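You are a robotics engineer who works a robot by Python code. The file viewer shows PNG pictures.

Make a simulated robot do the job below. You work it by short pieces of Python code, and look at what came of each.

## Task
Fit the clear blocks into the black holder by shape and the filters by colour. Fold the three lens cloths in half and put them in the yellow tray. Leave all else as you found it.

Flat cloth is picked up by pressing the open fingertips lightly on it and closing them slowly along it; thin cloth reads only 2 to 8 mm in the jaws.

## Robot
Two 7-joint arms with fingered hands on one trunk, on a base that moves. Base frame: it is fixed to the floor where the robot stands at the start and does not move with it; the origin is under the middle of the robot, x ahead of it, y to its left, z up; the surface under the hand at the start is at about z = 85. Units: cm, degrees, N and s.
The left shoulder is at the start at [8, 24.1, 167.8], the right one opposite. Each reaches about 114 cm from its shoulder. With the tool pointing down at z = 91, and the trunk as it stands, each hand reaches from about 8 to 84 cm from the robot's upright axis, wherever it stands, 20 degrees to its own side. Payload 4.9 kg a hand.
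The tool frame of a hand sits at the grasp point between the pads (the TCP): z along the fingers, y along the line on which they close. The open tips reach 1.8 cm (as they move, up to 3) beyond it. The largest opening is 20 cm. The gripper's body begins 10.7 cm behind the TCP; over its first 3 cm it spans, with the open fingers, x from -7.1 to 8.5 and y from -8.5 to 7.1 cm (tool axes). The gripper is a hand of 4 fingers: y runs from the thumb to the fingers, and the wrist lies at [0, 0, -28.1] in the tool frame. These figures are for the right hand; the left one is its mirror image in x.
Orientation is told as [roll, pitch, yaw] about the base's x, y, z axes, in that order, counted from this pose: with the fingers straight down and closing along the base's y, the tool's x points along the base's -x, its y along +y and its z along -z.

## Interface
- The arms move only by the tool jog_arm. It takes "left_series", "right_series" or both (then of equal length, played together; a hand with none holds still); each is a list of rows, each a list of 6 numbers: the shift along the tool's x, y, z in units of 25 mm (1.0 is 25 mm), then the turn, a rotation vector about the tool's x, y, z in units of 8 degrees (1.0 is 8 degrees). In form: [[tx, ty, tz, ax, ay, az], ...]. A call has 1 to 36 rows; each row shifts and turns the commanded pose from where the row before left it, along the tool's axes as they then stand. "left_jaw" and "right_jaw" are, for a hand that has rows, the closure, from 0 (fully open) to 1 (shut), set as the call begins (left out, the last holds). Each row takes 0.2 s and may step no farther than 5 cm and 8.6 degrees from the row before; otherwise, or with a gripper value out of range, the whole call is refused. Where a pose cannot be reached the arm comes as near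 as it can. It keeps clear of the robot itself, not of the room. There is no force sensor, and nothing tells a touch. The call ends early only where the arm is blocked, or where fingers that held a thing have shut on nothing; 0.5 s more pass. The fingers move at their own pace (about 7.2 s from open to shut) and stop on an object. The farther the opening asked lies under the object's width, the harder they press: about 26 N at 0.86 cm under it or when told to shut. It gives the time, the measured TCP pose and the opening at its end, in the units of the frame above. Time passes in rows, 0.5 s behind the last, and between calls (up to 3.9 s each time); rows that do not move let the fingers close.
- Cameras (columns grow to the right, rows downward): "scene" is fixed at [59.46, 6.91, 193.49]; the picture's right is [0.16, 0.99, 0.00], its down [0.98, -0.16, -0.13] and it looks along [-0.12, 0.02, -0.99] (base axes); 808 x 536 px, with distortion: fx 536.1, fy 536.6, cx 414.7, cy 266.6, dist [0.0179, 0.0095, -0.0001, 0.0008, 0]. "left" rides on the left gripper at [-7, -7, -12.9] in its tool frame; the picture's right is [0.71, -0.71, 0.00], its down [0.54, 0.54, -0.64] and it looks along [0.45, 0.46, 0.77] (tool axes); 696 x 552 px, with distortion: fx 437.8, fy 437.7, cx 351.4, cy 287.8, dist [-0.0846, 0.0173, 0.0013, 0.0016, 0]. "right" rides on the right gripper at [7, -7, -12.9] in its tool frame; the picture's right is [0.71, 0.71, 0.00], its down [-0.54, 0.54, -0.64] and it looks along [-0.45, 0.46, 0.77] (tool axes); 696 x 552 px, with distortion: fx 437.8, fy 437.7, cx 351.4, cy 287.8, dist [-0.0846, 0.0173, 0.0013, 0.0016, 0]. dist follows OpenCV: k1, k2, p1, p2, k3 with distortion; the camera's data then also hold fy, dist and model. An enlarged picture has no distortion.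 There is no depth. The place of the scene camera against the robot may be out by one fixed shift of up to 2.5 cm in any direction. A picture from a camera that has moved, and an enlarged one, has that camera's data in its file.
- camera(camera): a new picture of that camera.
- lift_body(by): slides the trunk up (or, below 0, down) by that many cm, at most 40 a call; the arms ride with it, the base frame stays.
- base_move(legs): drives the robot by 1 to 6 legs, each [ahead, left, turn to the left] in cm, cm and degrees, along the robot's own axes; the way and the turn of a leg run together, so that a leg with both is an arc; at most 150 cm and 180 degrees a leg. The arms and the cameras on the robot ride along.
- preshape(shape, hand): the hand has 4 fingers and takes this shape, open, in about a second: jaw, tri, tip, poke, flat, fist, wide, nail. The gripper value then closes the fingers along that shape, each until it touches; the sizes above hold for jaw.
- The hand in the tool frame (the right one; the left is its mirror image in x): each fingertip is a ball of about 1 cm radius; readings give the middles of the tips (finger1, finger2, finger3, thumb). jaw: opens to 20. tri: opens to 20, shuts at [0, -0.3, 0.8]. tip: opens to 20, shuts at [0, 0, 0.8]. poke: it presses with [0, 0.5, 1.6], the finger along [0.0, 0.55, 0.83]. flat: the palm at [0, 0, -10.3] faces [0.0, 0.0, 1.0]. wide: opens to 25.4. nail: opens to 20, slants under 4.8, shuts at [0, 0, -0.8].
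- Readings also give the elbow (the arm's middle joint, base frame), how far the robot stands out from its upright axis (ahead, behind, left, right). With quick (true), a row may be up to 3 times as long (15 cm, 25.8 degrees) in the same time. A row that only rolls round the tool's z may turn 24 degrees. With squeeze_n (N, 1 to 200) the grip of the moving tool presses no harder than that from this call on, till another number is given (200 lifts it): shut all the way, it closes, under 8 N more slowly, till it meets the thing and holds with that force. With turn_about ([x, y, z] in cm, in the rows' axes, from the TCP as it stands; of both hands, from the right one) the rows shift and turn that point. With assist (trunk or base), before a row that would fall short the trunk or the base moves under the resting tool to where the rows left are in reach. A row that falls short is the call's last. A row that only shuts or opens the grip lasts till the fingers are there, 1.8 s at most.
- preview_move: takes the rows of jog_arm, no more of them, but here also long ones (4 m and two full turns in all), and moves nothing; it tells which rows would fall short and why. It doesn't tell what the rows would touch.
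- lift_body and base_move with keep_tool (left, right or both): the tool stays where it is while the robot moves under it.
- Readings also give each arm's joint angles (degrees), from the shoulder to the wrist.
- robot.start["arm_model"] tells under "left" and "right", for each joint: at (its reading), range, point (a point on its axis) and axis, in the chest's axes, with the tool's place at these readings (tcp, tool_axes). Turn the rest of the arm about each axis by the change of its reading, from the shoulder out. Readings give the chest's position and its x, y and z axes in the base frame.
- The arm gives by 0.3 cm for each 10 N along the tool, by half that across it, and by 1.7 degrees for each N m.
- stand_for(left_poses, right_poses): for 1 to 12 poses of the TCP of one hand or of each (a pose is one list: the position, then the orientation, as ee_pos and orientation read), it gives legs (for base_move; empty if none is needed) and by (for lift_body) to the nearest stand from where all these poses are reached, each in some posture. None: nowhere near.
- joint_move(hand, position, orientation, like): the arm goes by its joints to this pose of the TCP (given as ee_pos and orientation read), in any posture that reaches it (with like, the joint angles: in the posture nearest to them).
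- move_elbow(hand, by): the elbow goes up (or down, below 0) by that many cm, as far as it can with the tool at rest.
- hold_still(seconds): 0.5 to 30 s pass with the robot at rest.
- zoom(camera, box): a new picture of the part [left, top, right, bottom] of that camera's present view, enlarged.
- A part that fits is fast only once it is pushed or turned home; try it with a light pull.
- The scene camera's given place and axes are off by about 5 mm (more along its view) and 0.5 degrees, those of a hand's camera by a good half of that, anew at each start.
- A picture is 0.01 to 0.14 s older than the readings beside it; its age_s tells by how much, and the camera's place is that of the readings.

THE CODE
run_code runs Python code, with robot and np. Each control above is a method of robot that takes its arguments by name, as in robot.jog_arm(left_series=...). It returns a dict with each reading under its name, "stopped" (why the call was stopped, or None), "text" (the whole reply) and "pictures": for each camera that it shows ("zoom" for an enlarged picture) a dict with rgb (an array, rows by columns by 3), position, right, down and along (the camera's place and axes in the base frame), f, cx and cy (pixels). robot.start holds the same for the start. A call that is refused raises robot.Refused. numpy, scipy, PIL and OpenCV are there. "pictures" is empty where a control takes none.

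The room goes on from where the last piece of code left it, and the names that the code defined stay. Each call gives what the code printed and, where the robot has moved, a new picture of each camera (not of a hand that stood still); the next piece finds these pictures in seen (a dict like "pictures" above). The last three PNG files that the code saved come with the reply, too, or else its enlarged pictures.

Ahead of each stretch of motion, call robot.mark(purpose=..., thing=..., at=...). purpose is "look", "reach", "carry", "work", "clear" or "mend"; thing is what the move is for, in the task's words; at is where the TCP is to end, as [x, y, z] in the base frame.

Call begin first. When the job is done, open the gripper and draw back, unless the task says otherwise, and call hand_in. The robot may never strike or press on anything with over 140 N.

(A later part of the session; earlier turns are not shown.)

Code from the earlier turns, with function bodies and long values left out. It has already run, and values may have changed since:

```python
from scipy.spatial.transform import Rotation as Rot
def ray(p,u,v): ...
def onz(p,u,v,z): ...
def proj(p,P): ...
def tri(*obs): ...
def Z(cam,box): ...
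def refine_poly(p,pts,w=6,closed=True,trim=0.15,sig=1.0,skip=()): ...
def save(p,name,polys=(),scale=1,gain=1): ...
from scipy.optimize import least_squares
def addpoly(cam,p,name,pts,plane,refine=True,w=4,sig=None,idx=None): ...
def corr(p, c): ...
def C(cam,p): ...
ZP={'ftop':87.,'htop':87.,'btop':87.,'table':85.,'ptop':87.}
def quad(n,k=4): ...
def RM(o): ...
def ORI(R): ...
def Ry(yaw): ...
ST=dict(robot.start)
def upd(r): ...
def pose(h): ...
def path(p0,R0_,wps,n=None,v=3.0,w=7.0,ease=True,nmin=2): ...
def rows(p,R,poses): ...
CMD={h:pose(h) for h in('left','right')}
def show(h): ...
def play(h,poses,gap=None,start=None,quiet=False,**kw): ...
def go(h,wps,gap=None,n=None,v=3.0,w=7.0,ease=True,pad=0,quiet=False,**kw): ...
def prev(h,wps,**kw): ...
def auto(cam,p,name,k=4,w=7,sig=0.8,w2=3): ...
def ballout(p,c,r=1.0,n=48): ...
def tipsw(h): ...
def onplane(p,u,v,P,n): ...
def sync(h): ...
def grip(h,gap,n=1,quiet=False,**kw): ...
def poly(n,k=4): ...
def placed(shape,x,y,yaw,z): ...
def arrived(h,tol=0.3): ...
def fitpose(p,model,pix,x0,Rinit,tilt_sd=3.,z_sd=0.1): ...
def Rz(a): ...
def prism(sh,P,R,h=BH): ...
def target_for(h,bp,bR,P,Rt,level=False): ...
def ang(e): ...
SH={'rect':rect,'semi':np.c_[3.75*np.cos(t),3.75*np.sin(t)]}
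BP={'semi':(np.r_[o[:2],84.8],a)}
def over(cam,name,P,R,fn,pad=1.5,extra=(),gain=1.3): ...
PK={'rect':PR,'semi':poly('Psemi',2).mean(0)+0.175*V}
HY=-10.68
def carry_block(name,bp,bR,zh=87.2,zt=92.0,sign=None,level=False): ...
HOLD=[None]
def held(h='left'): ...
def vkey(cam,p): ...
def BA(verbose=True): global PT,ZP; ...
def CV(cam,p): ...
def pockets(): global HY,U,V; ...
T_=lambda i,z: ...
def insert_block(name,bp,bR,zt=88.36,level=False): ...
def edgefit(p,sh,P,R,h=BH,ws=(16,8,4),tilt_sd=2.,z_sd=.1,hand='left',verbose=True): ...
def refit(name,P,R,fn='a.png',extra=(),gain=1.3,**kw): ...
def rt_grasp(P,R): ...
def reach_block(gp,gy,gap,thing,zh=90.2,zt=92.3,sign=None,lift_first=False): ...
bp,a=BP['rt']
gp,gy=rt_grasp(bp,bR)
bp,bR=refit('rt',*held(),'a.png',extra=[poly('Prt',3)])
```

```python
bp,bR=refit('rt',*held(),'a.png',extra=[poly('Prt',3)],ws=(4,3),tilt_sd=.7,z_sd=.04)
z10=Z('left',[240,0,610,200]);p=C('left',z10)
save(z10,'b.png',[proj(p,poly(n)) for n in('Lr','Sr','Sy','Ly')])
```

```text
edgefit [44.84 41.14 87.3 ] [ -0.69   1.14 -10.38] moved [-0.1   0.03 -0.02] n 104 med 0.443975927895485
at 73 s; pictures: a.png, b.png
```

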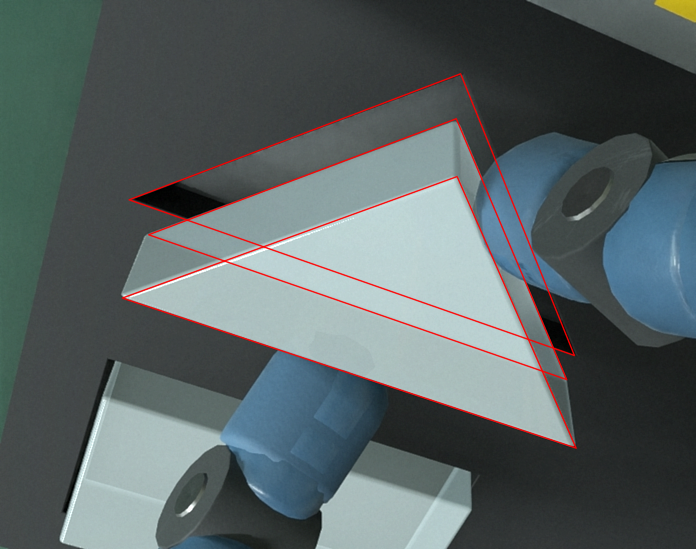

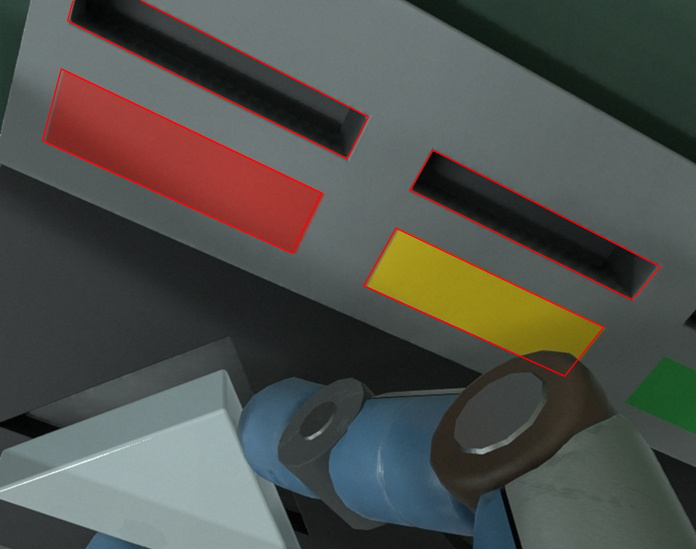

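```python
auto('left',z10,'Lr',w=4)
insert_block('rt',bp,bR,zt=88.38)
tp,tR=pose('left')
if np.linalg.norm((held()[0]-PK['rt'])[:2])<0.16 and tp[2]<88.65:
    robot.mark(purpose='clear',thing='clear right-angled triangle block',at=CMD['left'][0].tolist())
    grip('left',4.0)
    b2,R2=refit('rt',np.r_[PK['rt'][:2],85.66],Rz(HY),'a.png',tilt_sd=.5,ws=(7,4))
```

```text
shift [ 0.21  0.09 -0.6 ]
left t 74.8 pos [46.46, 40.41, 88.6] ori [0.0, -0.8, 57.3] gap 2.97 | cmd [46.36 40.42 88.38] [ 0.3  -0.2  56.92] 
  j [-44.2, 45.6, 123.7, 92.5, -39.2, -67.8, 74.6] elbow [32.1, 5.4, 134.9] tips [[-13.11, 0.01, -0.3], [0.05, 2.45, 0.77], [13.16, -0.03, -0.25], [0.03, -2.43, 0.8]] stopped None
block at [45.17 41.24 86.18] pocket [45.06 41.24 86.53]
left t 76.3 pos [46.49, 40.43, 88.54] ori [0.0, -0.8, 57.3] gap 4.2 | cmd [46.36 40.42 88.38] [ 0.3  -0.2  56.92] 
  j [-44.2, 45.5, 123.7, 92.4, -39.2, -67.7, 74.6] elbow [32.1, 5.4, 134.8] tips [[-14.1, -0.01, -0.92], [0.1, 2.87, 0.7], [14.09, 0.02, -0.93], [-0.01, -2.91, 0.72]] stopped None
edgefit [45.08 41.3  85.56] [ -0.03  -0.15 -11.11] moved [ 0.03  0.06 -0.1 ] n 90 med 0.053708186123207005
at 76 s; pictures: scene, left, a.png
```

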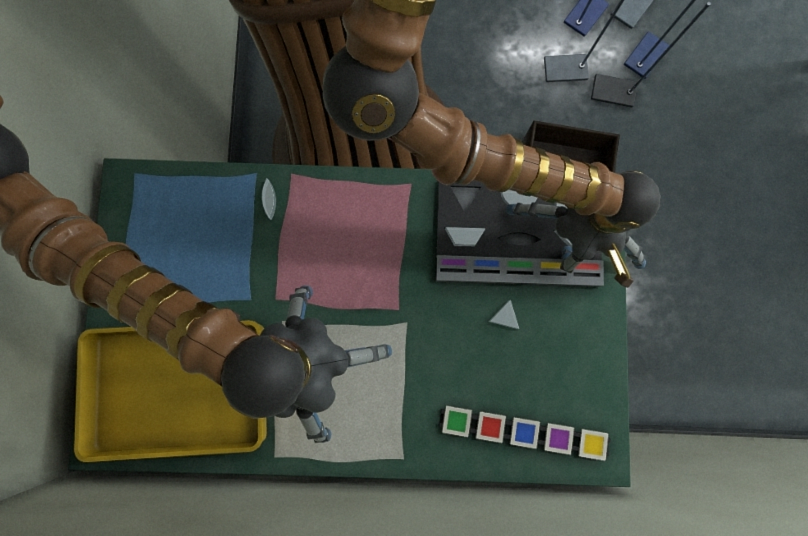

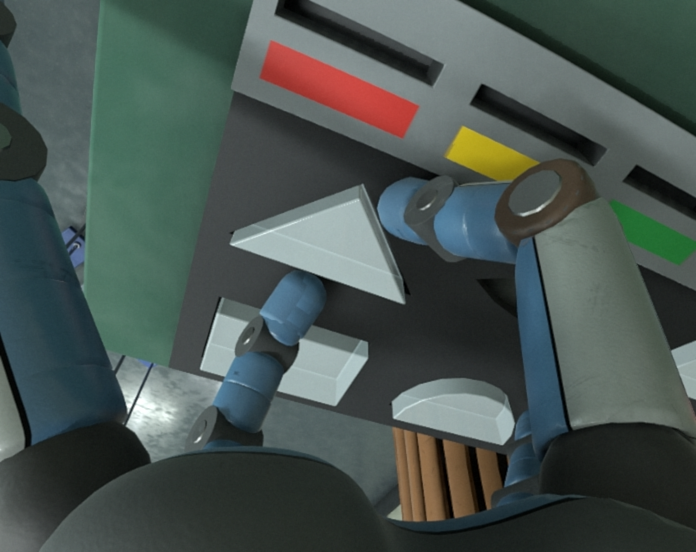

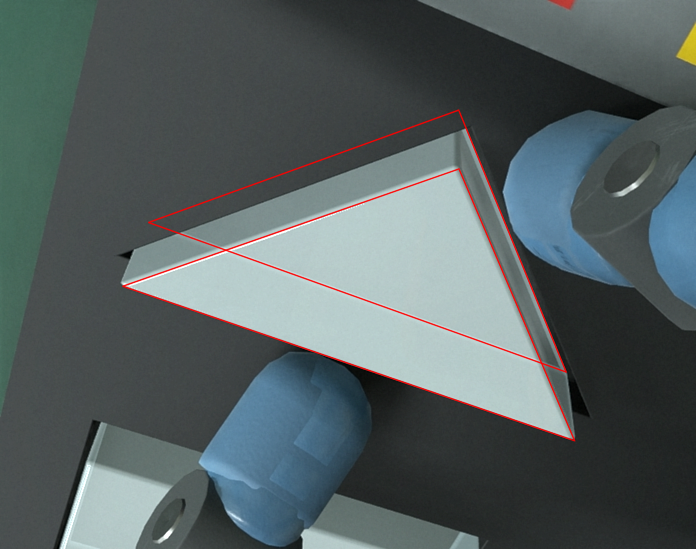

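```python
z11=Z('left',[460,70,620,185]);save(z11,'b.png',[proj(C('left',z11),poly('Sy')),proj(C('left',z11),poly('Sy')-[0,0,1.8])],gain=3)
q=poly('Beq',3);cen=q.mean(0);a=ang(q[1]-cen);print([ang(v-cen) for v in q])
BP['eq']=(np.r_[cen[:2],ZP['table']],a)
def Ty(d): return Rot.from_euler('y',d,degrees=True).as_matrix()
def eq_grasp(P,R):
    d=R@Rz(-120)[:,0];S=Ry(ang(d)+90)@Ty(3);return P+0.82*d+[0,0,1.55]-0.8*S[:,2],S
bp=BP['eq'][0];gp,S=eq_grasp(bp,Rz(a));print(gp,ORI(S))
p0,R_=CMD['left']
robot.mark(purpose='clear',thing='placed block',at=(p0+[0,0,2.3]).tolist());go('left',[(p0+[0,0,2.3],R_)],n=2,quiet=True)
robot.mark(purpose='reach',thing='clear equilateral triangle block',at=[gp[0],gp[1],90.2])
go('left',[([49,37,92],Ry(48)),([58.5,25.5,91.7],Ry(10)@Ty(2.5)),([gp[0],gp[1],90.2],S)],gap=7.3,w=7.5)
bp,bR=refit('eq',bp,Rz(a),'a.png',tilt_sd=.05,z_sd=.02,ws=(8,4))
```

```text
[np.float64(157.02466941926644), np.float64(36.848267962746576), np.float64(-83.29768485335471)]
[59.9  23.93 87.18] [0.   3.   6.85]
left t 79.6 pos [59.98, 23.97, 90.22] ori [0.3, 3.0, 6.9] gap 7.11 | cmd [59.9  23.93 90.2 ] [0.   3.   6.85] 
  j [-52.2, 45.1, 106.1, 77.4, -48.2, -72.0, 57.4] elbow [30.1, 2.1, 135.4] tips [[-14.15, 0.01, -1.05], [-0.03, 4.59, 0.82], [14.6, 0.0, -1.27], [-0.06, -4.65, 0.91]] stopped None
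edgefit [59.76 24.72 84.83] [ 0.02  0.01 36.8 ] moved [-0.01 -0.02 -0.01] n 116 med 0.6659076588881174
at 80 s; pictures: scene, left, b.png, a.png
```

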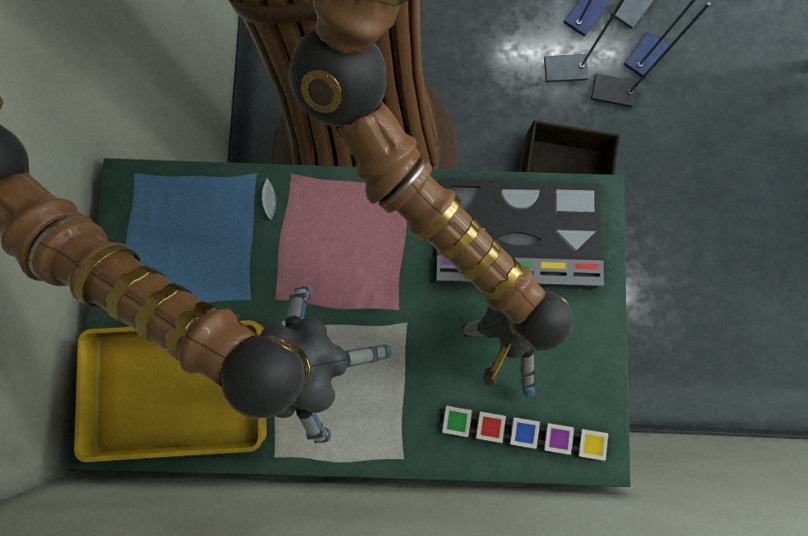

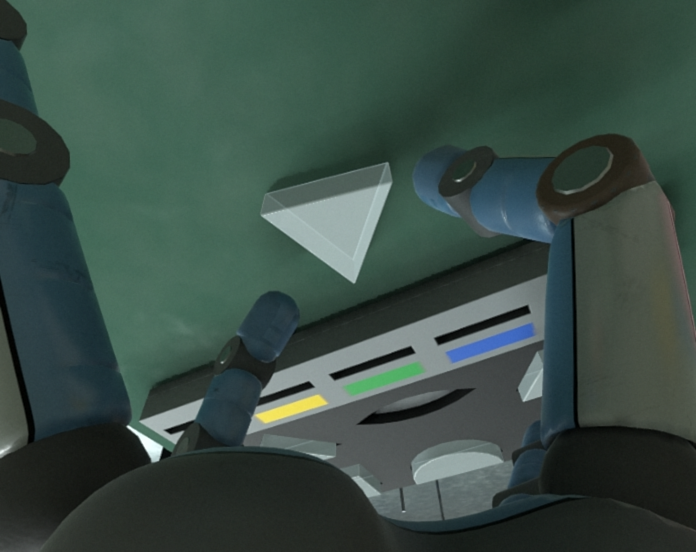

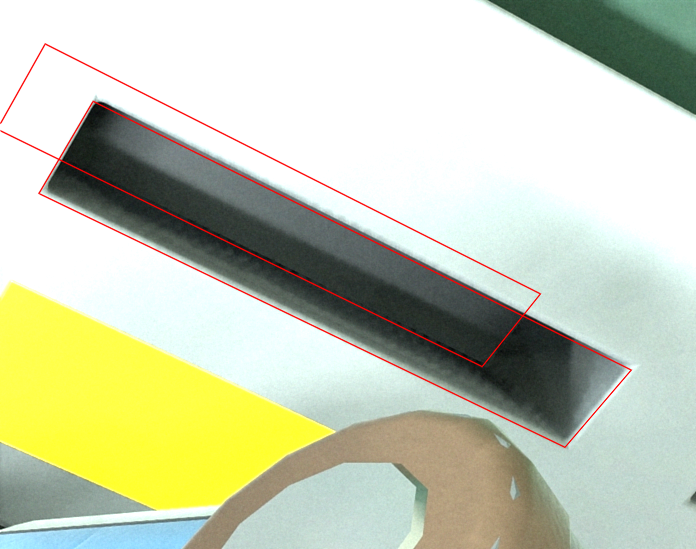

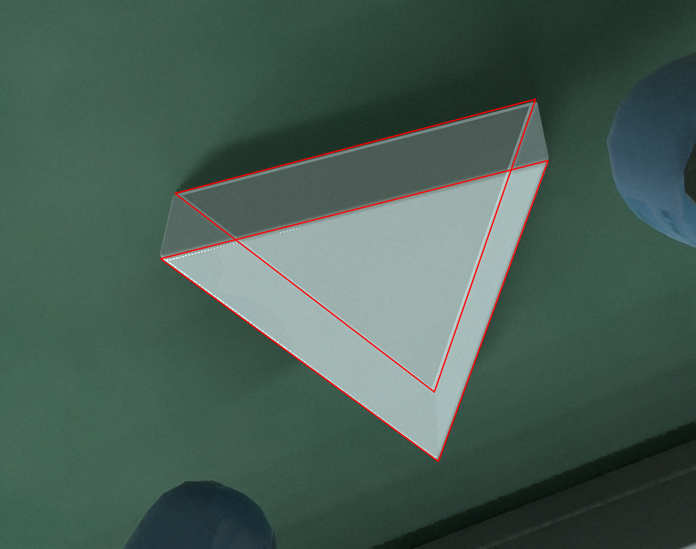

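```python
gp,S=eq_grasp(bp,bR)
robot.mark(purpose='reach',thing='clear equilateral triangle block',at=gp.tolist())
sync('left');go('left',[(gp,S)],v=0.9)
tp,tR=pose('left');print('lateral miss',(tp-gp)@tR[:,0])
if arrived('left') and abs((tp-gp)@tR[:,0])<0.15:
    grip('left',4.3,squeeze_n=3)
    bp,bR=refit('eq',bp,bR,'a.png',tilt_sd=.3,z_sd=.03,ws=(8,4))
```

```text
left t 81.1 pos [59.94, 23.89, 87.13] ori [0.2, 2.8, 6.9] gap 7.11 | cmd [59.9  23.91 87.18] [-0.   3.   6.8] 
  j [-50.1, 43.9, 106.3, 72.2, -48.2, -68.2, 58.8] elbow [30.4, 3.5, 134.8] tips [[-14.15, 0.01, -1.05], [-0.03, 4.59, 0.82], [14.6, 0.0, -1.27], [-0.06, -4.65, 0.91]] stopped None
lateral miss -0.043904303402131174
left t 82.2 pos [59.93, 23.88, 87.16] ori [0.2, 2.8, 6.9] gap 4.84 | cmd [59.9  23.91 87.18] [-0.   3.   6.8] 
  j [-50.1, 43.9, 106.3, 72.3, -48.2, -68.2, 58.8] elbow [30.4, 3.5, 134.8] tips [[-13.64, 0.04, -0.43], [0.03, 3.43, 0.8], [13.54, 0.03, -0.5], [-0.01, -3.31, 0.81]] stopped None
edgefit [59.74 24.79 84.8 ] [ 0.58  0.35 36.97] moved [-0.02  0.08 -0.02] n 101 med 0.9603469417087354
at 82 s; pictures: scene, left, a.png
```

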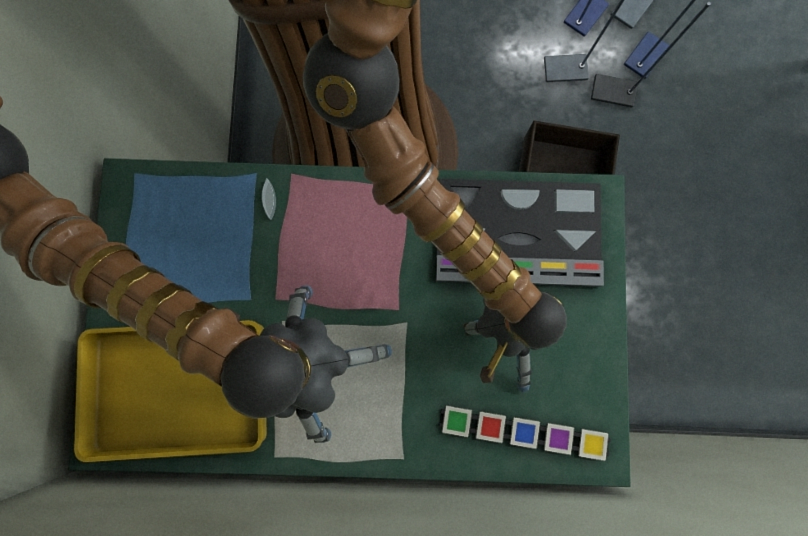

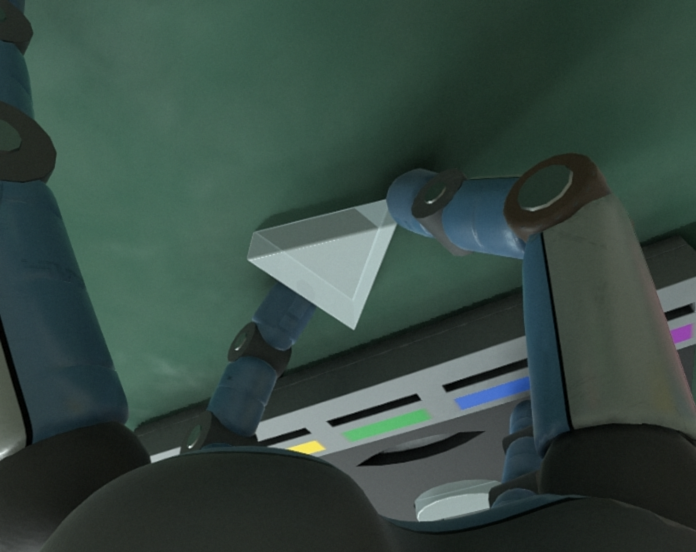

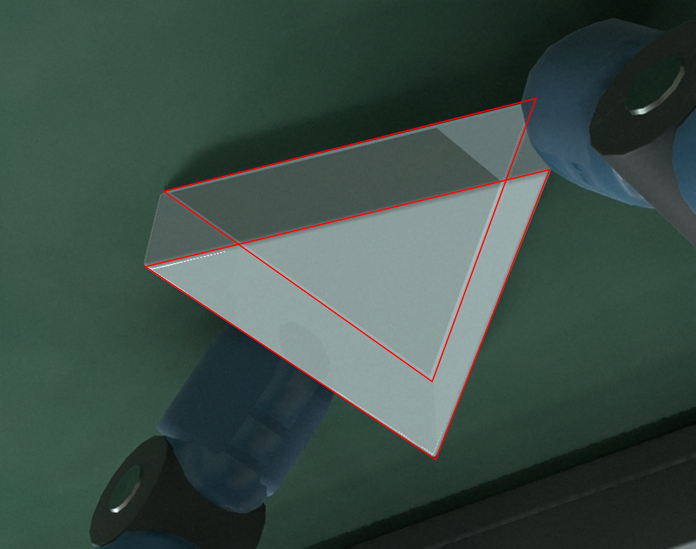

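```python
def carry_block(name,bp,bR,zh=87.3,zt=92.0,sign=None):
    h='left';sync(h);p0,R_=CMD[h];tp,tR=pose(h)
    HOLD[0]=(tR.T@(bp-tp),tR.T@bR)
    q,S=target_for(h,bp,bR,[PK[name][0],PK[name][1],zh],Rz(HY))
    d=(ORI(S)[2]-ORI(R_)[2]+180)%360-180
    if sign and d*sign<0: d+=360*sign
    mid=lambda f:np.r_[(p0+(q-p0)*f)[:2],zt]
    robot.mark(purpose='carry',thing='clear block: '+name,at=q.tolist())
    go(h,[(p0+[0,0,2.8],R_),(mid(.15)-[0,0,.3],Rz(d*.12)@R_),(mid(.5),Rz(d*.5)@R_),(mid(.92)-[0,0,.5],Rz(d*.94)@R_),(q,S)],v=2.5,w=7.5)
carry_block('eq',bp,bR)
bp,bR=refit('eq',*held(),'a.png',extra=[poly('Peq',3)],ws=(5,3),tilt_sd=1,z_sd=.04)
```

```text
left t 85.7 pos [33.65, 20.21, 89.68] ori [0.0, 2.2, -40.7] gap 4.82 | cmd [33.71 20.17 89.66] [  0.2    2.8  -40.82] 
  j [-91.7, 50.0, 143.9, 109.2, -31.3, -67.9, -1.5] elbow [9.5, -8.1, 136.6] tips [[-13.14, 0.06, -0.21], [0.03, 3.43, 0.8], [13.08, -0.01, -0.12], [0.0, -3.32, 0.86]] stopped None
edgefit [34.2  20.91 87.28] [ -1.7    0.23 -10.66] moved [-0.01 -0.03 -0.04] n 100 med 0.43407316709044796
at 86 s; pictures: scene, left, a.png
```

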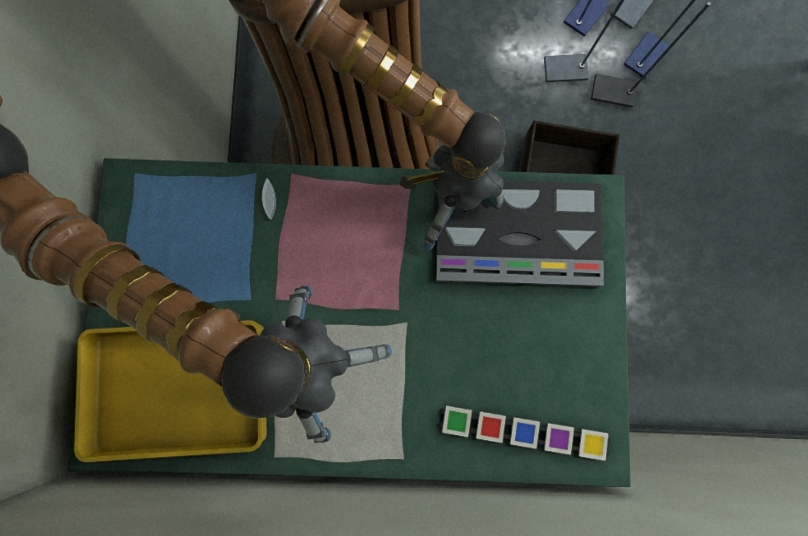

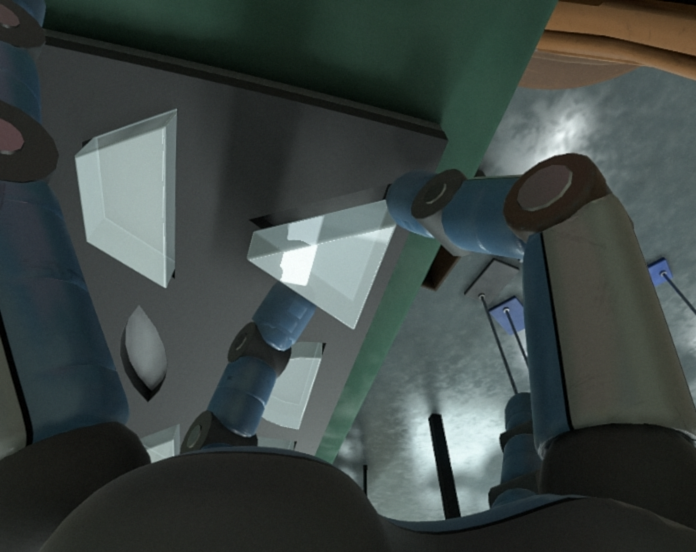

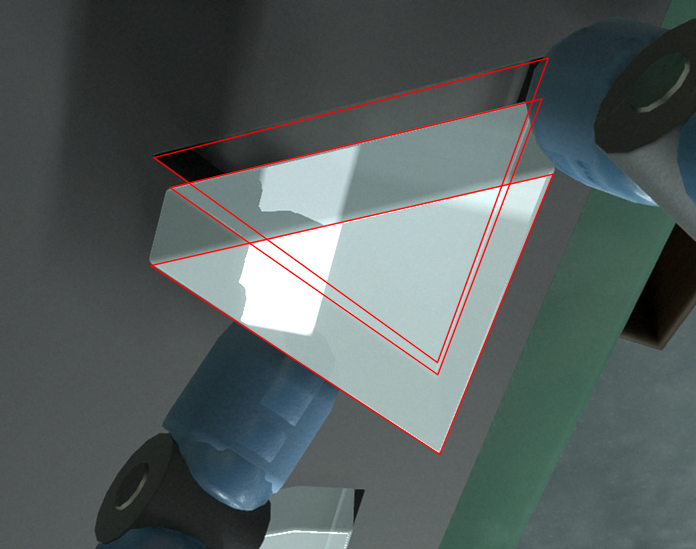

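```python
insert_block('eq',bp,bR,zt=88.36)
tp,tR=pose('left')
if np.linalg.norm((held()[0]-PK['eq'])[:2])<0.16 and tp[2]<88.65:
    robot.mark(purpose='clear',thing='clear equilateral triangle block',at=CMD['left'][0].tolist())
    grip('left',5.8)
    b2,R2=refit('eq',np.r_[PK['eq'][:2],85.66],Rz(HY),'a.png',tilt_sd=.5,ws=(7,4))
```

```text
shift [ 0.05  0.02 -0.58]
left t 87.3 pos [33.73, 20.22, 88.62] ori [0.1, 2.2, -40.7] gap 4.86 | cmd [33.7  20.23 88.36] [  0.    2.2 -40.8] 
  j [-91.3, 49.3, 144.0, 107.4, -31.2, -66.8, -1.1] elbow [9.7, -7.7, 136.2] tips [[-13.14, 0.06, -0.21], [0.03, 3.43, 0.8], [13.08, -0.01, -0.12], [0.0, -3.32, 0.86]] stopped None
block at [34.28 20.93 86.22] pocket [34.25 20.93 86.53]
left t 88.6 pos [33.78, 20.24, 88.56] ori [0.0, 2.2, -40.7] gap 5.94 | cmd [33.7  20.23 88.36] [  0.    2.2 -40.8] 
  j [-91.1, 49.2, 144.0, 107.3, -31.1, -67.0, -1.1] elbow [9.8, -7.6, 136.1] tips [[-13.14, 0.06, -0.21], [0.01, 3.8, 0.7], [13.08, -0.01, -0.12], [0.0, -3.69, 0.65]] stopped None
edgefit [34.2  21.04 85.43] [ -0.16   0.13 -10.  ] moved [-0.05  0.11 -0.23] n 87 med 0.37452831010293897
at 89 s; pictures: scene, left, a.png
```

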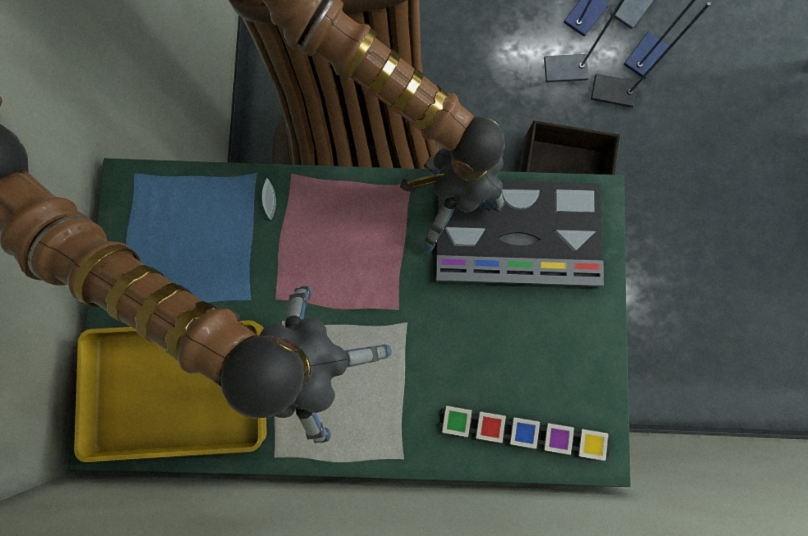

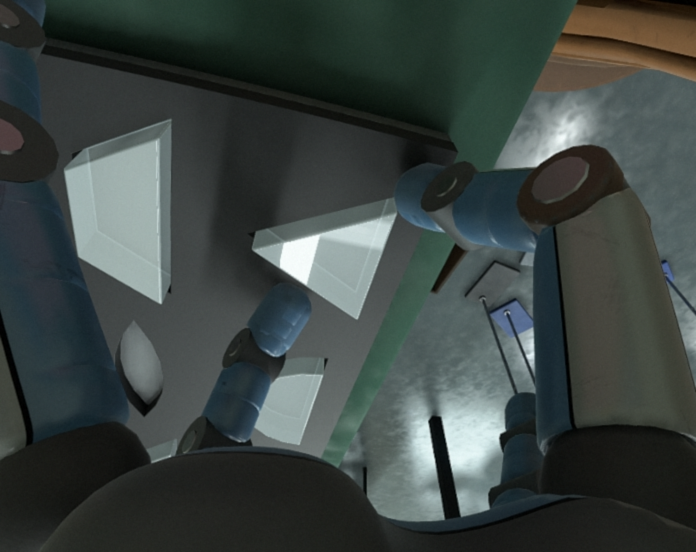

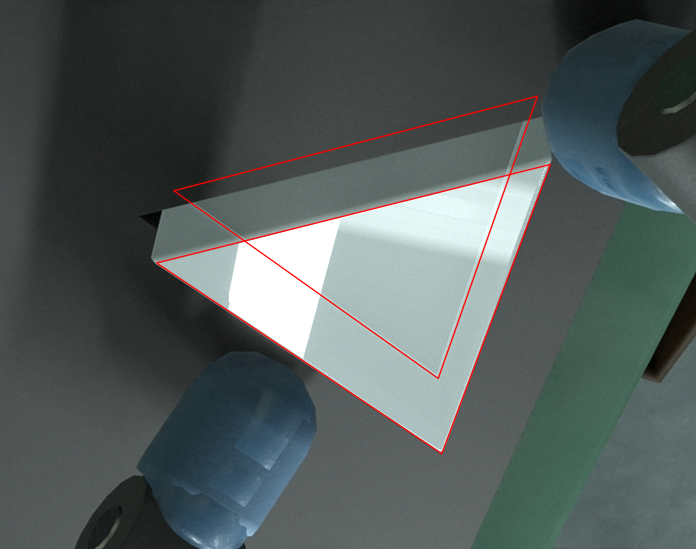

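```python
AM=robot.start['arm_model']
def fk(h,j,chest=None,axes=None):
    m=AM[h];cp=np.array(ST['chest position'] if chest is None else chest,float);ca=np.array(ST['chest axes'] if axes is None else axes,float).T
    R=np.eye(3);t=np.zeros(3);pts=[]
    for i in range(7):
        p=np.array(m['point'][i]);pts.append(R@p+t)
        Ri=Rot.from_rotvec(np.array(m['axis'][i])*np.radians(j[i]-m['at'][i])).as_matrix()
        t=R@(p-Ri@p)+t;R=R@Ri
    return cp+ca@(R@np.array(m['tcp'])+t),ca@R@np.array(m['tool_axes']).T,np.array(pts)@ca.T+cp
def ik(h,P,Rt,j0,chest=None,wj=0.002):
    rg=np.array(AM[h]['range']);j0=np.clip(j0,rg[:,0]+1.5,rg[:,1]-1.5)
    def f(j):
        p,R,_=fk(h,j,chest);return np.r_[p-P,Rot.from_matrix(R@Rt.T).as_rotvec()*30,(j-j0)*wj]
    s=least_squares(f,j0,bounds=(rg[:,0]+1,rg[:,1]-1));return s.x,np.linalg.norm(s.fun[:6])
print(fk('left',ST['left_joint angles'])[0],fk('left',ST['left_joint angles'])[2][3])
q=poly('Blens',2);BP['lens']=(np.r_[q.mean(0)[:2],ZP['table']],ang(q[1]-q[0]));print(BP['lens'])
L=BP['lens'][0]
p0,R_=CMD['left']
prev('left',[(p0+[0,0,3],R_),([33,10,93],Ry(-30)),([29,-15,93],Ry(-5)),([L[0],L[1],87.2],Ry(-3.7))])
prev('right',[([40,-16,100],Ry(-2)),([L[0],L[1],87.2],Ry(-3.7)),([L[0],L[1],92],Ry(-3.7)),([44.8,30.1,92],Ry(79))],v=4.5,w=8)
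for h,j0 in [('left',ST['left_joint angles']),('left',[-40,30,-30,100,20,-60,0]),('left',[-60,60,60,100,-40,-60,0]),('right',ST['right_joint angles'])]:
    j,e=ik(h,np.r_[L[:2],87.2],Ry(-3.7),np.array(j0,float));print(h,j,e,fk(h,j)[2][3])
```

```text
[33.35 20.28 88.68] [  9.65  -7.71 136.14]
(array([ 28.69, -18.86,  84.84]), np.float64(-3.7962630112692577))
18 every row is in reach
left fingertips at the last pose, as now bent (base frame): [[41.7, -19.7, 87.2], [28.9, -15.1, 86.3], [15.6, -18.0, 87.2], [28.4, -22.5, 86.3]]
38 right hand would fall short: row 33, 34, 35 (row 33: the arm would meet the other arm; short by 2.9 cm and 5.0 degrees; another posture of the arm reaches the last pose; with assist the robot looks for a place from which the rows are in reach)
right fingertips at the last pose, as now bent (base frame): [[39.5, 15.0, 91.4], [32.8, 28.9, 91.4], [46.7, 35.6, 91.4], [53.5, 21.7, 91.4]]
left [-98.95  68.61 141.9   80.53 -67.35 -38.56  83.18] 0.0027264967487338164 [  4.04 -16.37 148.55]
left [-42.68   3.99 -23.19  80.51   1.68 -84.19 151.95] 0.0017402876102578322 [ 11.82  18.13 123.57]
left [-105.53   63.22  134.4    80.53  -61.78  -46.42   88.7 ] 0.0019176642985641041 [  0.32 -14.01 145.15]
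right [  75.69   45.2  -146.    106.53   28.21  -70.73  -18.16] 2.632694382656283 [ 17.3  -52.03 133.94]
at 89 s; pictures: scene
```

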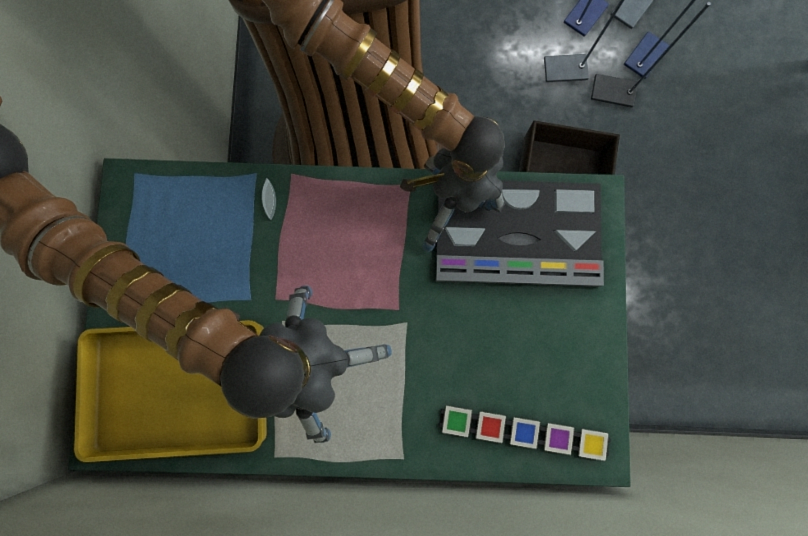

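```python
yy=np.linspace(-4.165,4.165,9);Rl=7.83;xx=np.sqrt(Rl**2-yy**2)-(Rl-1.2)
SH['lens']=np.r_[np.c_[xx,yy],np.c_[-xx,yy][-2:0:-1]]
bp,a=BP['lens'];gy=a
p0,R_=CMD['left']
robot.mark(purpose='clear',thing='placed block',at=(p0+[0,0,2.3]).tolist());go('left',[(p0+[0,0,2.3],R_)],n=2,quiet=True)
robot.mark(purpose='reach',thing='clear lens-shaped block',at=[bp[0],bp[1],90.2])
go('left',[([33.5,13,92.5],Ry(-34)),([29.5,-14,92.2],Ry(-7)),([bp[0],bp[1],90.2],Ry(gy))],gap=4.8,w=7.5)
bp,bR=refit('lens',bp,Rz(a+90),'a.png',tilt_sd=.05,z_sd=.02,ws=(12,6,3))
```

```text
left t 93.6 pos [28.7, -18.82, 89.94] ori [0.4, 0.0, -3.7] gap 4.86 | cmd [ 28.69 -18.86  90.2 ] [ 0.   0.  -3.8] 
  j [-96.8, 74.7, 145.8, 85.9, -69.6, -35.3, 78.6] elbow [5.3, -18.1, 152.6] tips [[-14.58, 0.05, -1.36], [0.03, 3.42, 0.73], [14.58, -0.01, -1.41], [-0.02, -3.45, 0.77]] stopped None
edgefit [ 28.63 -18.84  84.78] [-0.    0.01 86.31] moved [-0.06  0.02 -0.06] n 107 med 1.0100742940226812
at 94 s; pictures: scene, left, a.png
```

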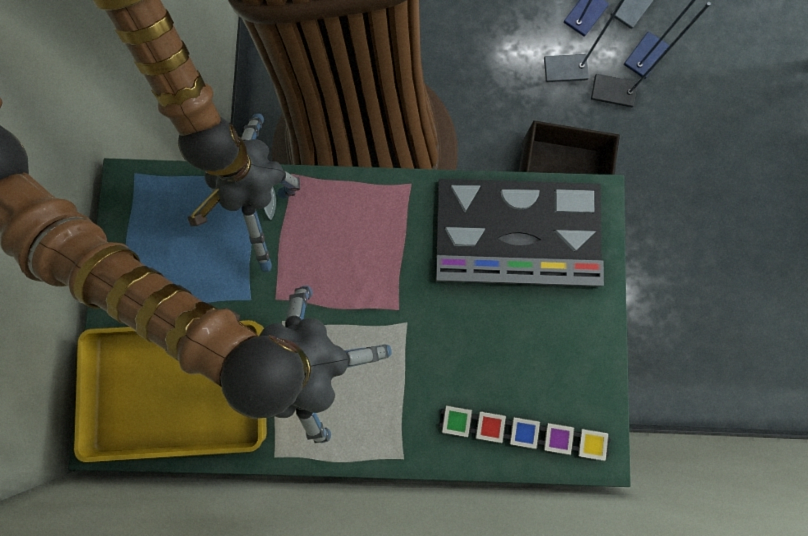

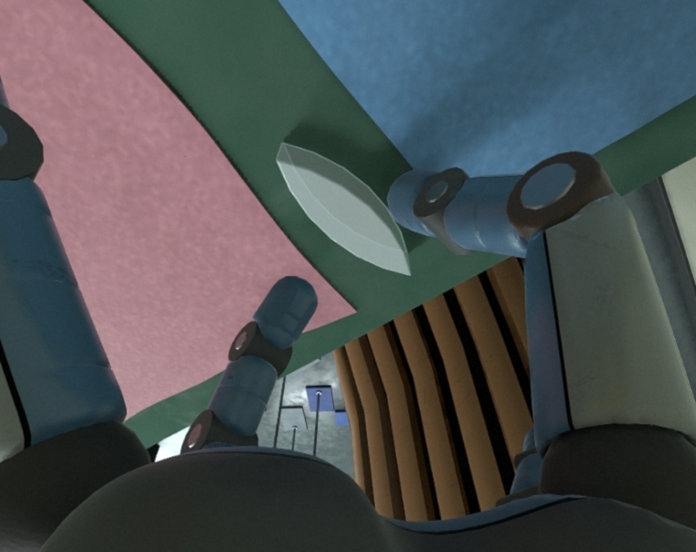

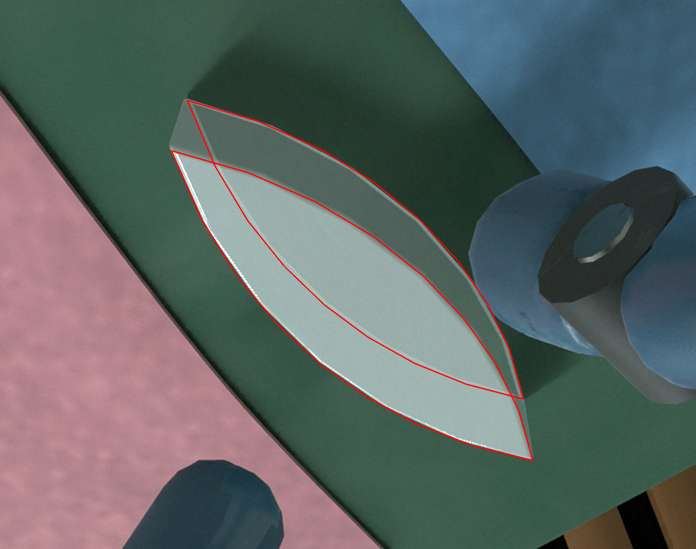

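```python
yy=np.linspace(-4.18,4.18,7);xx=np.sqrt(Rl**2-yy**2)-np.sqrt(Rl**2-4.18**2)
SH['lens']=np.r_[np.c_[xx,yy],np.c_[-xx,yy][-2:0:-1]]
bp,bR=refit('lens',np.r_[bp[:2],84.82],bR,'a.png',tilt_sd=.05,z_sd=.02,ws=(6,3));gy=ang(bR[:,0])-90
sync('left');prev('left',[([bp[0],bp[1],87.2],Ry(gy))],v=0.9)
robot.mark(purpose='reach',thing='clear lens-shaped block',at=[bp[0],bp[1],87.2])
go('left',[([bp[0],bp[1],87.15],Ry(gy))],v=0.9)
if arrived('left'):
    grip('left',1.7,squeeze_n=3)
    bp,bR=refit('lens',bp,bR,'a.png',tilt_sd=.3,z_sd=.03,ws=(10,5,3))
```

```text
edgefit [ 28.63 -18.85  84.79] [-0.01  0.01 86.33] moved [-0.   -0.   -0.03] n 107 med 1.0290564943347793
6 every row is in reach
left fingertips at the last pose, as now bent (base frame): [[43.1, -19.8, 88.6], [28.8, -15.5, 86.5], [14.0, -17.9, 88.7], [28.3, -22.3, 86.5]]
left t 95.0 pos [28.56, -18.86, 87.18] ori [-0.1, 0.2, -3.7] gap 4.86 | cmd [ 28.63 -18.85  87.15] [ 0.    0.   -3.67] 
  j [-96.0, 71.5, 146.2, 81.7, -69.0, -34.4, 79.4] elbow [6.0, -17.3, 150.3] tips [[-14.58, 0.05, -1.36], [0.03, 3.42, 0.73], [14.58, -0.01, -1.41], [-0.02, -3.45, 0.77]] stopped None
left t 96.3 pos [28.57, -18.86, 87.2] ori [-0.1, 0.2, -3.7] gap 2.13 | cmd [ 28.63 -18.85  87.15] [ 0.    0.   -3.67] 
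  j [-96.0, 71.6, 146.2, 81.7, -68.9, -34.3, 79.3] elbow [6.0, -17.3, 150.3] tips [[-13.66, -0.05, -0.49], [0.02, 1.89, 0.79], [13.61, -0.04, -0.47], [0.07, -2.08, 0.75]] stopped None
edgefit [ 28.64 -18.91  84.76] [-0.15  0.16 86.18] moved [ 0.01 -0.06 -0.02] n 87 med 0.48916706766580764
at 96 s; pictures: scene, left, a.png
```

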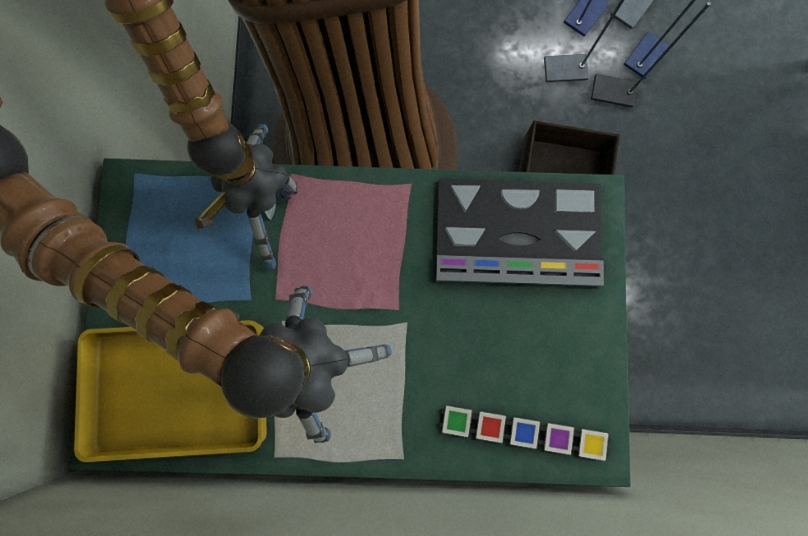

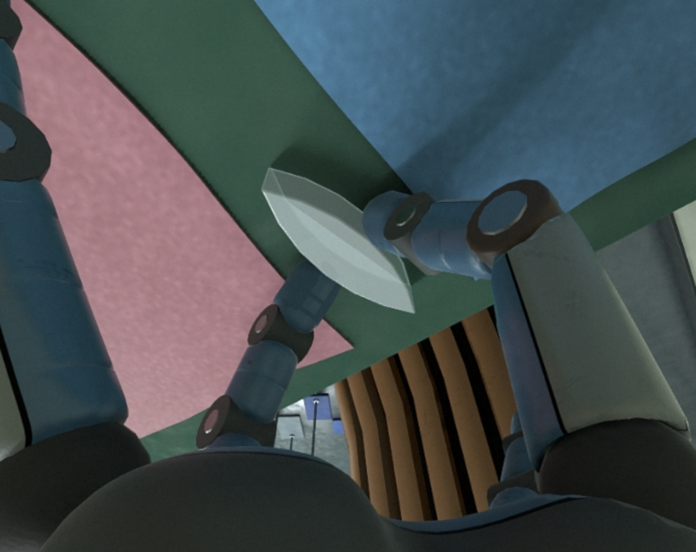

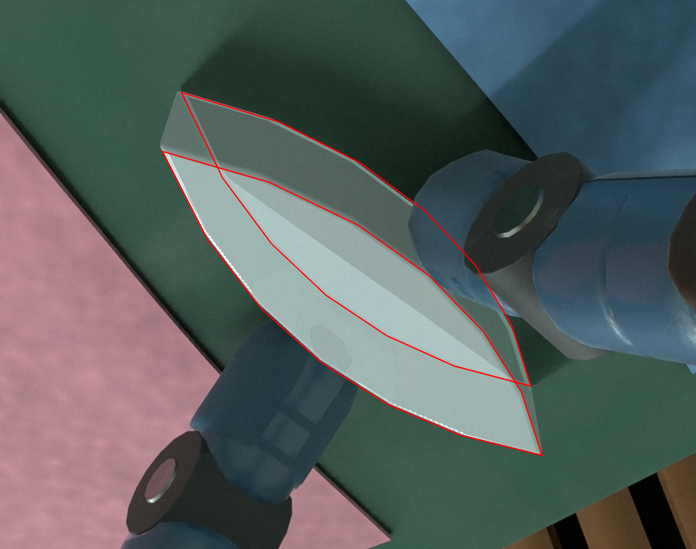

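```python
sync('left');p0,R_=CMD['left'];tp,tR=pose('left');HOLD[0]=(tR.T@(bp-tp),tR.T@bR)
q,S=target_for('left',bp,bR,[PK['lens'][0],PK['lens'][1],87.3],Rz(HY))
w=[(p0+[0,0,2.8],R_),([33,-11,92],Ry(-12)),([38.5,6,92.3],Ry(-50)),([44,26.5,91.6],Ry(-95)),(q,S)]
prev('left',w,v=2.6,w=7.5)
robot.mark(purpose='carry',thing='clear lens-shaped block',at=q.tolist())
go('left',w,v=2.6,w=7.5)
pk=np.c_[SH['lens']*[1.15,1.08],np.zeros(12)]@Rz(HY).T+PK['lens']
bp,bR=refit('lens',*held(),'a.png',extra=[pk],ws=(5,3),tilt_sd=1,z_sd=.04)
```

```text
24 every row is in reach
left fingertips at the last pose, as now bent (base frame): [[42.5, 16.7, 90.2], [46.9, 29.8, 88.9], [47.6, 43.4, 90.2], [43.0, 30.5, 88.9]]
left t 101.7 pos [45.01, 30.21, 89.62] ori [0.1, 0.1, -100.6] gap 2.11 | cmd [44.88 30.17 89.74] [  -0.1     0.2  -100.63] 
  j [-87.4, 27.2, 126.2, 98.9, -21.6, -82.3, -49.7] elbow [12.2, 6.0, 127.0] tips [[-13.16, -0.01, -0.26], [-0.02, 2.01, 0.9], [13.09, -0.02, -0.19], [0.07, -2.08, 0.75]] stopped None
edgefit [44.94 30.07 87.17] [  0.68  -0.4  -10.6 ] moved [-0.03 -0.07 -0.01] n 72 med 0.5776441612727173
at 102 s; pictures: scene, left, a.png
```

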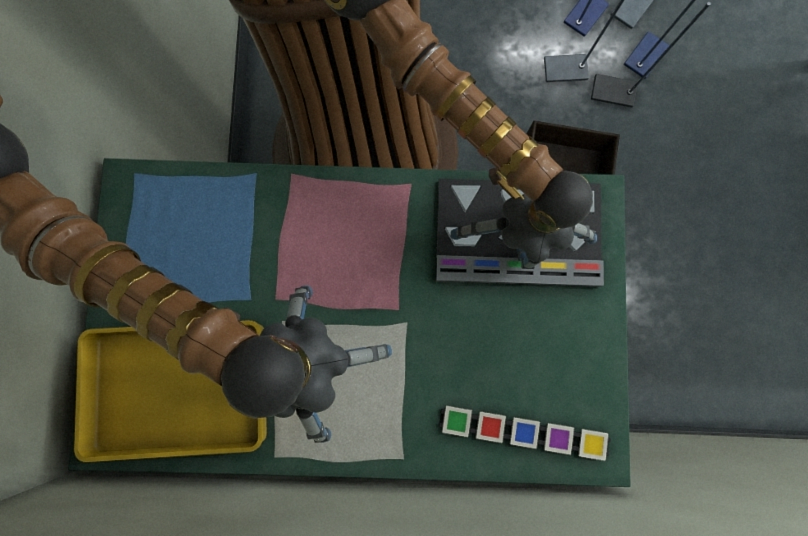

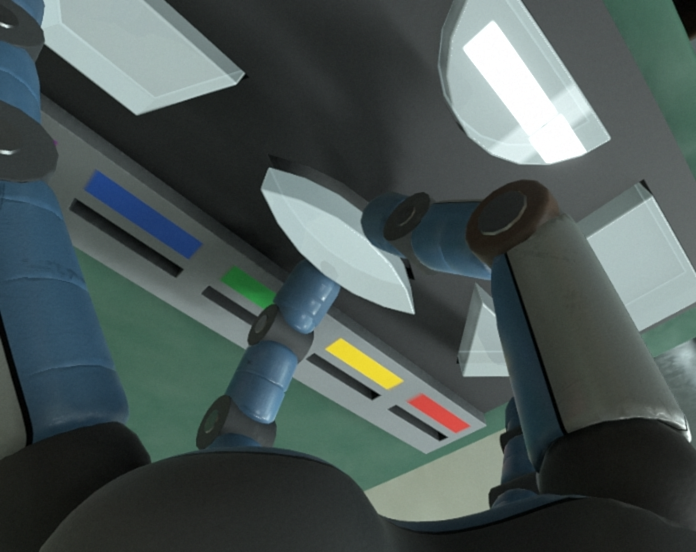

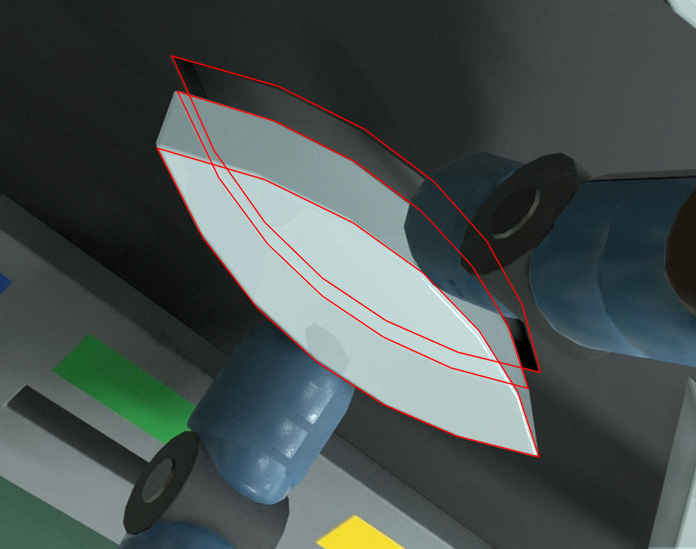

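```python
z12=Z('left',[55,150,255,310]);auto('left',z12,'Lb',w=5)
z13=Z('left',[300,325,500,470]);auto('left',z13,'Lr',w=5);auto('left',z13,'Ly',w=5)
insert_block('lens',bp,bR,zt=88.4)
tp,tR=pose('left')
if np.linalg.norm((held()[0]-PK['lens'])[:2])<0.16 and tp[2]<88.7:
    robot.mark(purpose='clear',thing='clear lens-shaped block',at=CMD['left'][0].tolist())
    grip('left',3.0)
    b2,R2=refit('lens',np.r_[PK['lens'][:2],85.66],Rz(HY),'a.png',tilt_sd=.5,ws=(7,4))
```

```text
shift [-0.11  0.04 -0.47]
left t 103.2 pos [44.91, 30.19, 88.61] ori [0.0, 0.1, -101.1] gap 2.13 | cmd [44.9  30.25 88.4 ] [   0.1     0.1  -100.76] 
  j [-88.2, 26.3, 126.4, 97.3, -21.0, -81.3, -49.2] elbow [11.9, 6.6, 126.7] tips [[-13.16, -0.01, -0.26], [-0.02, 2.01, 0.9], [13.09, -0.02, -0.19], [-0.02, -2.0, 0.82]] stopped None
block at [44.83 30.05 86.16] pocket [44.82 30.11 86.53]
left t 104.5 pos [44.94, 30.21, 88.54] ori [0.0, 0.1, -101.1] gap 3.26 | cmd [44.9  30.25 88.4 ] [   0.1     0.1  -100.76] 
  j [-88.1, 26.3, 126.4, 97.2, -21.1, -81.2, -49.2] elbow [11.9, 6.6, 126.7] tips [[-13.16, -0.01, -0.26], [0.0, 2.4, 0.63], [13.09, -0.02, -0.19], [-0.04, -2.37, 0.69]] stopped None
edgefit [44.76 30.03 85.64] [  0.13   0.13 -11.52] moved [-0.06 -0.07 -0.02] n 77 med 0.41948778365317907
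at 105 s; pictures: scene, left, a.png
```

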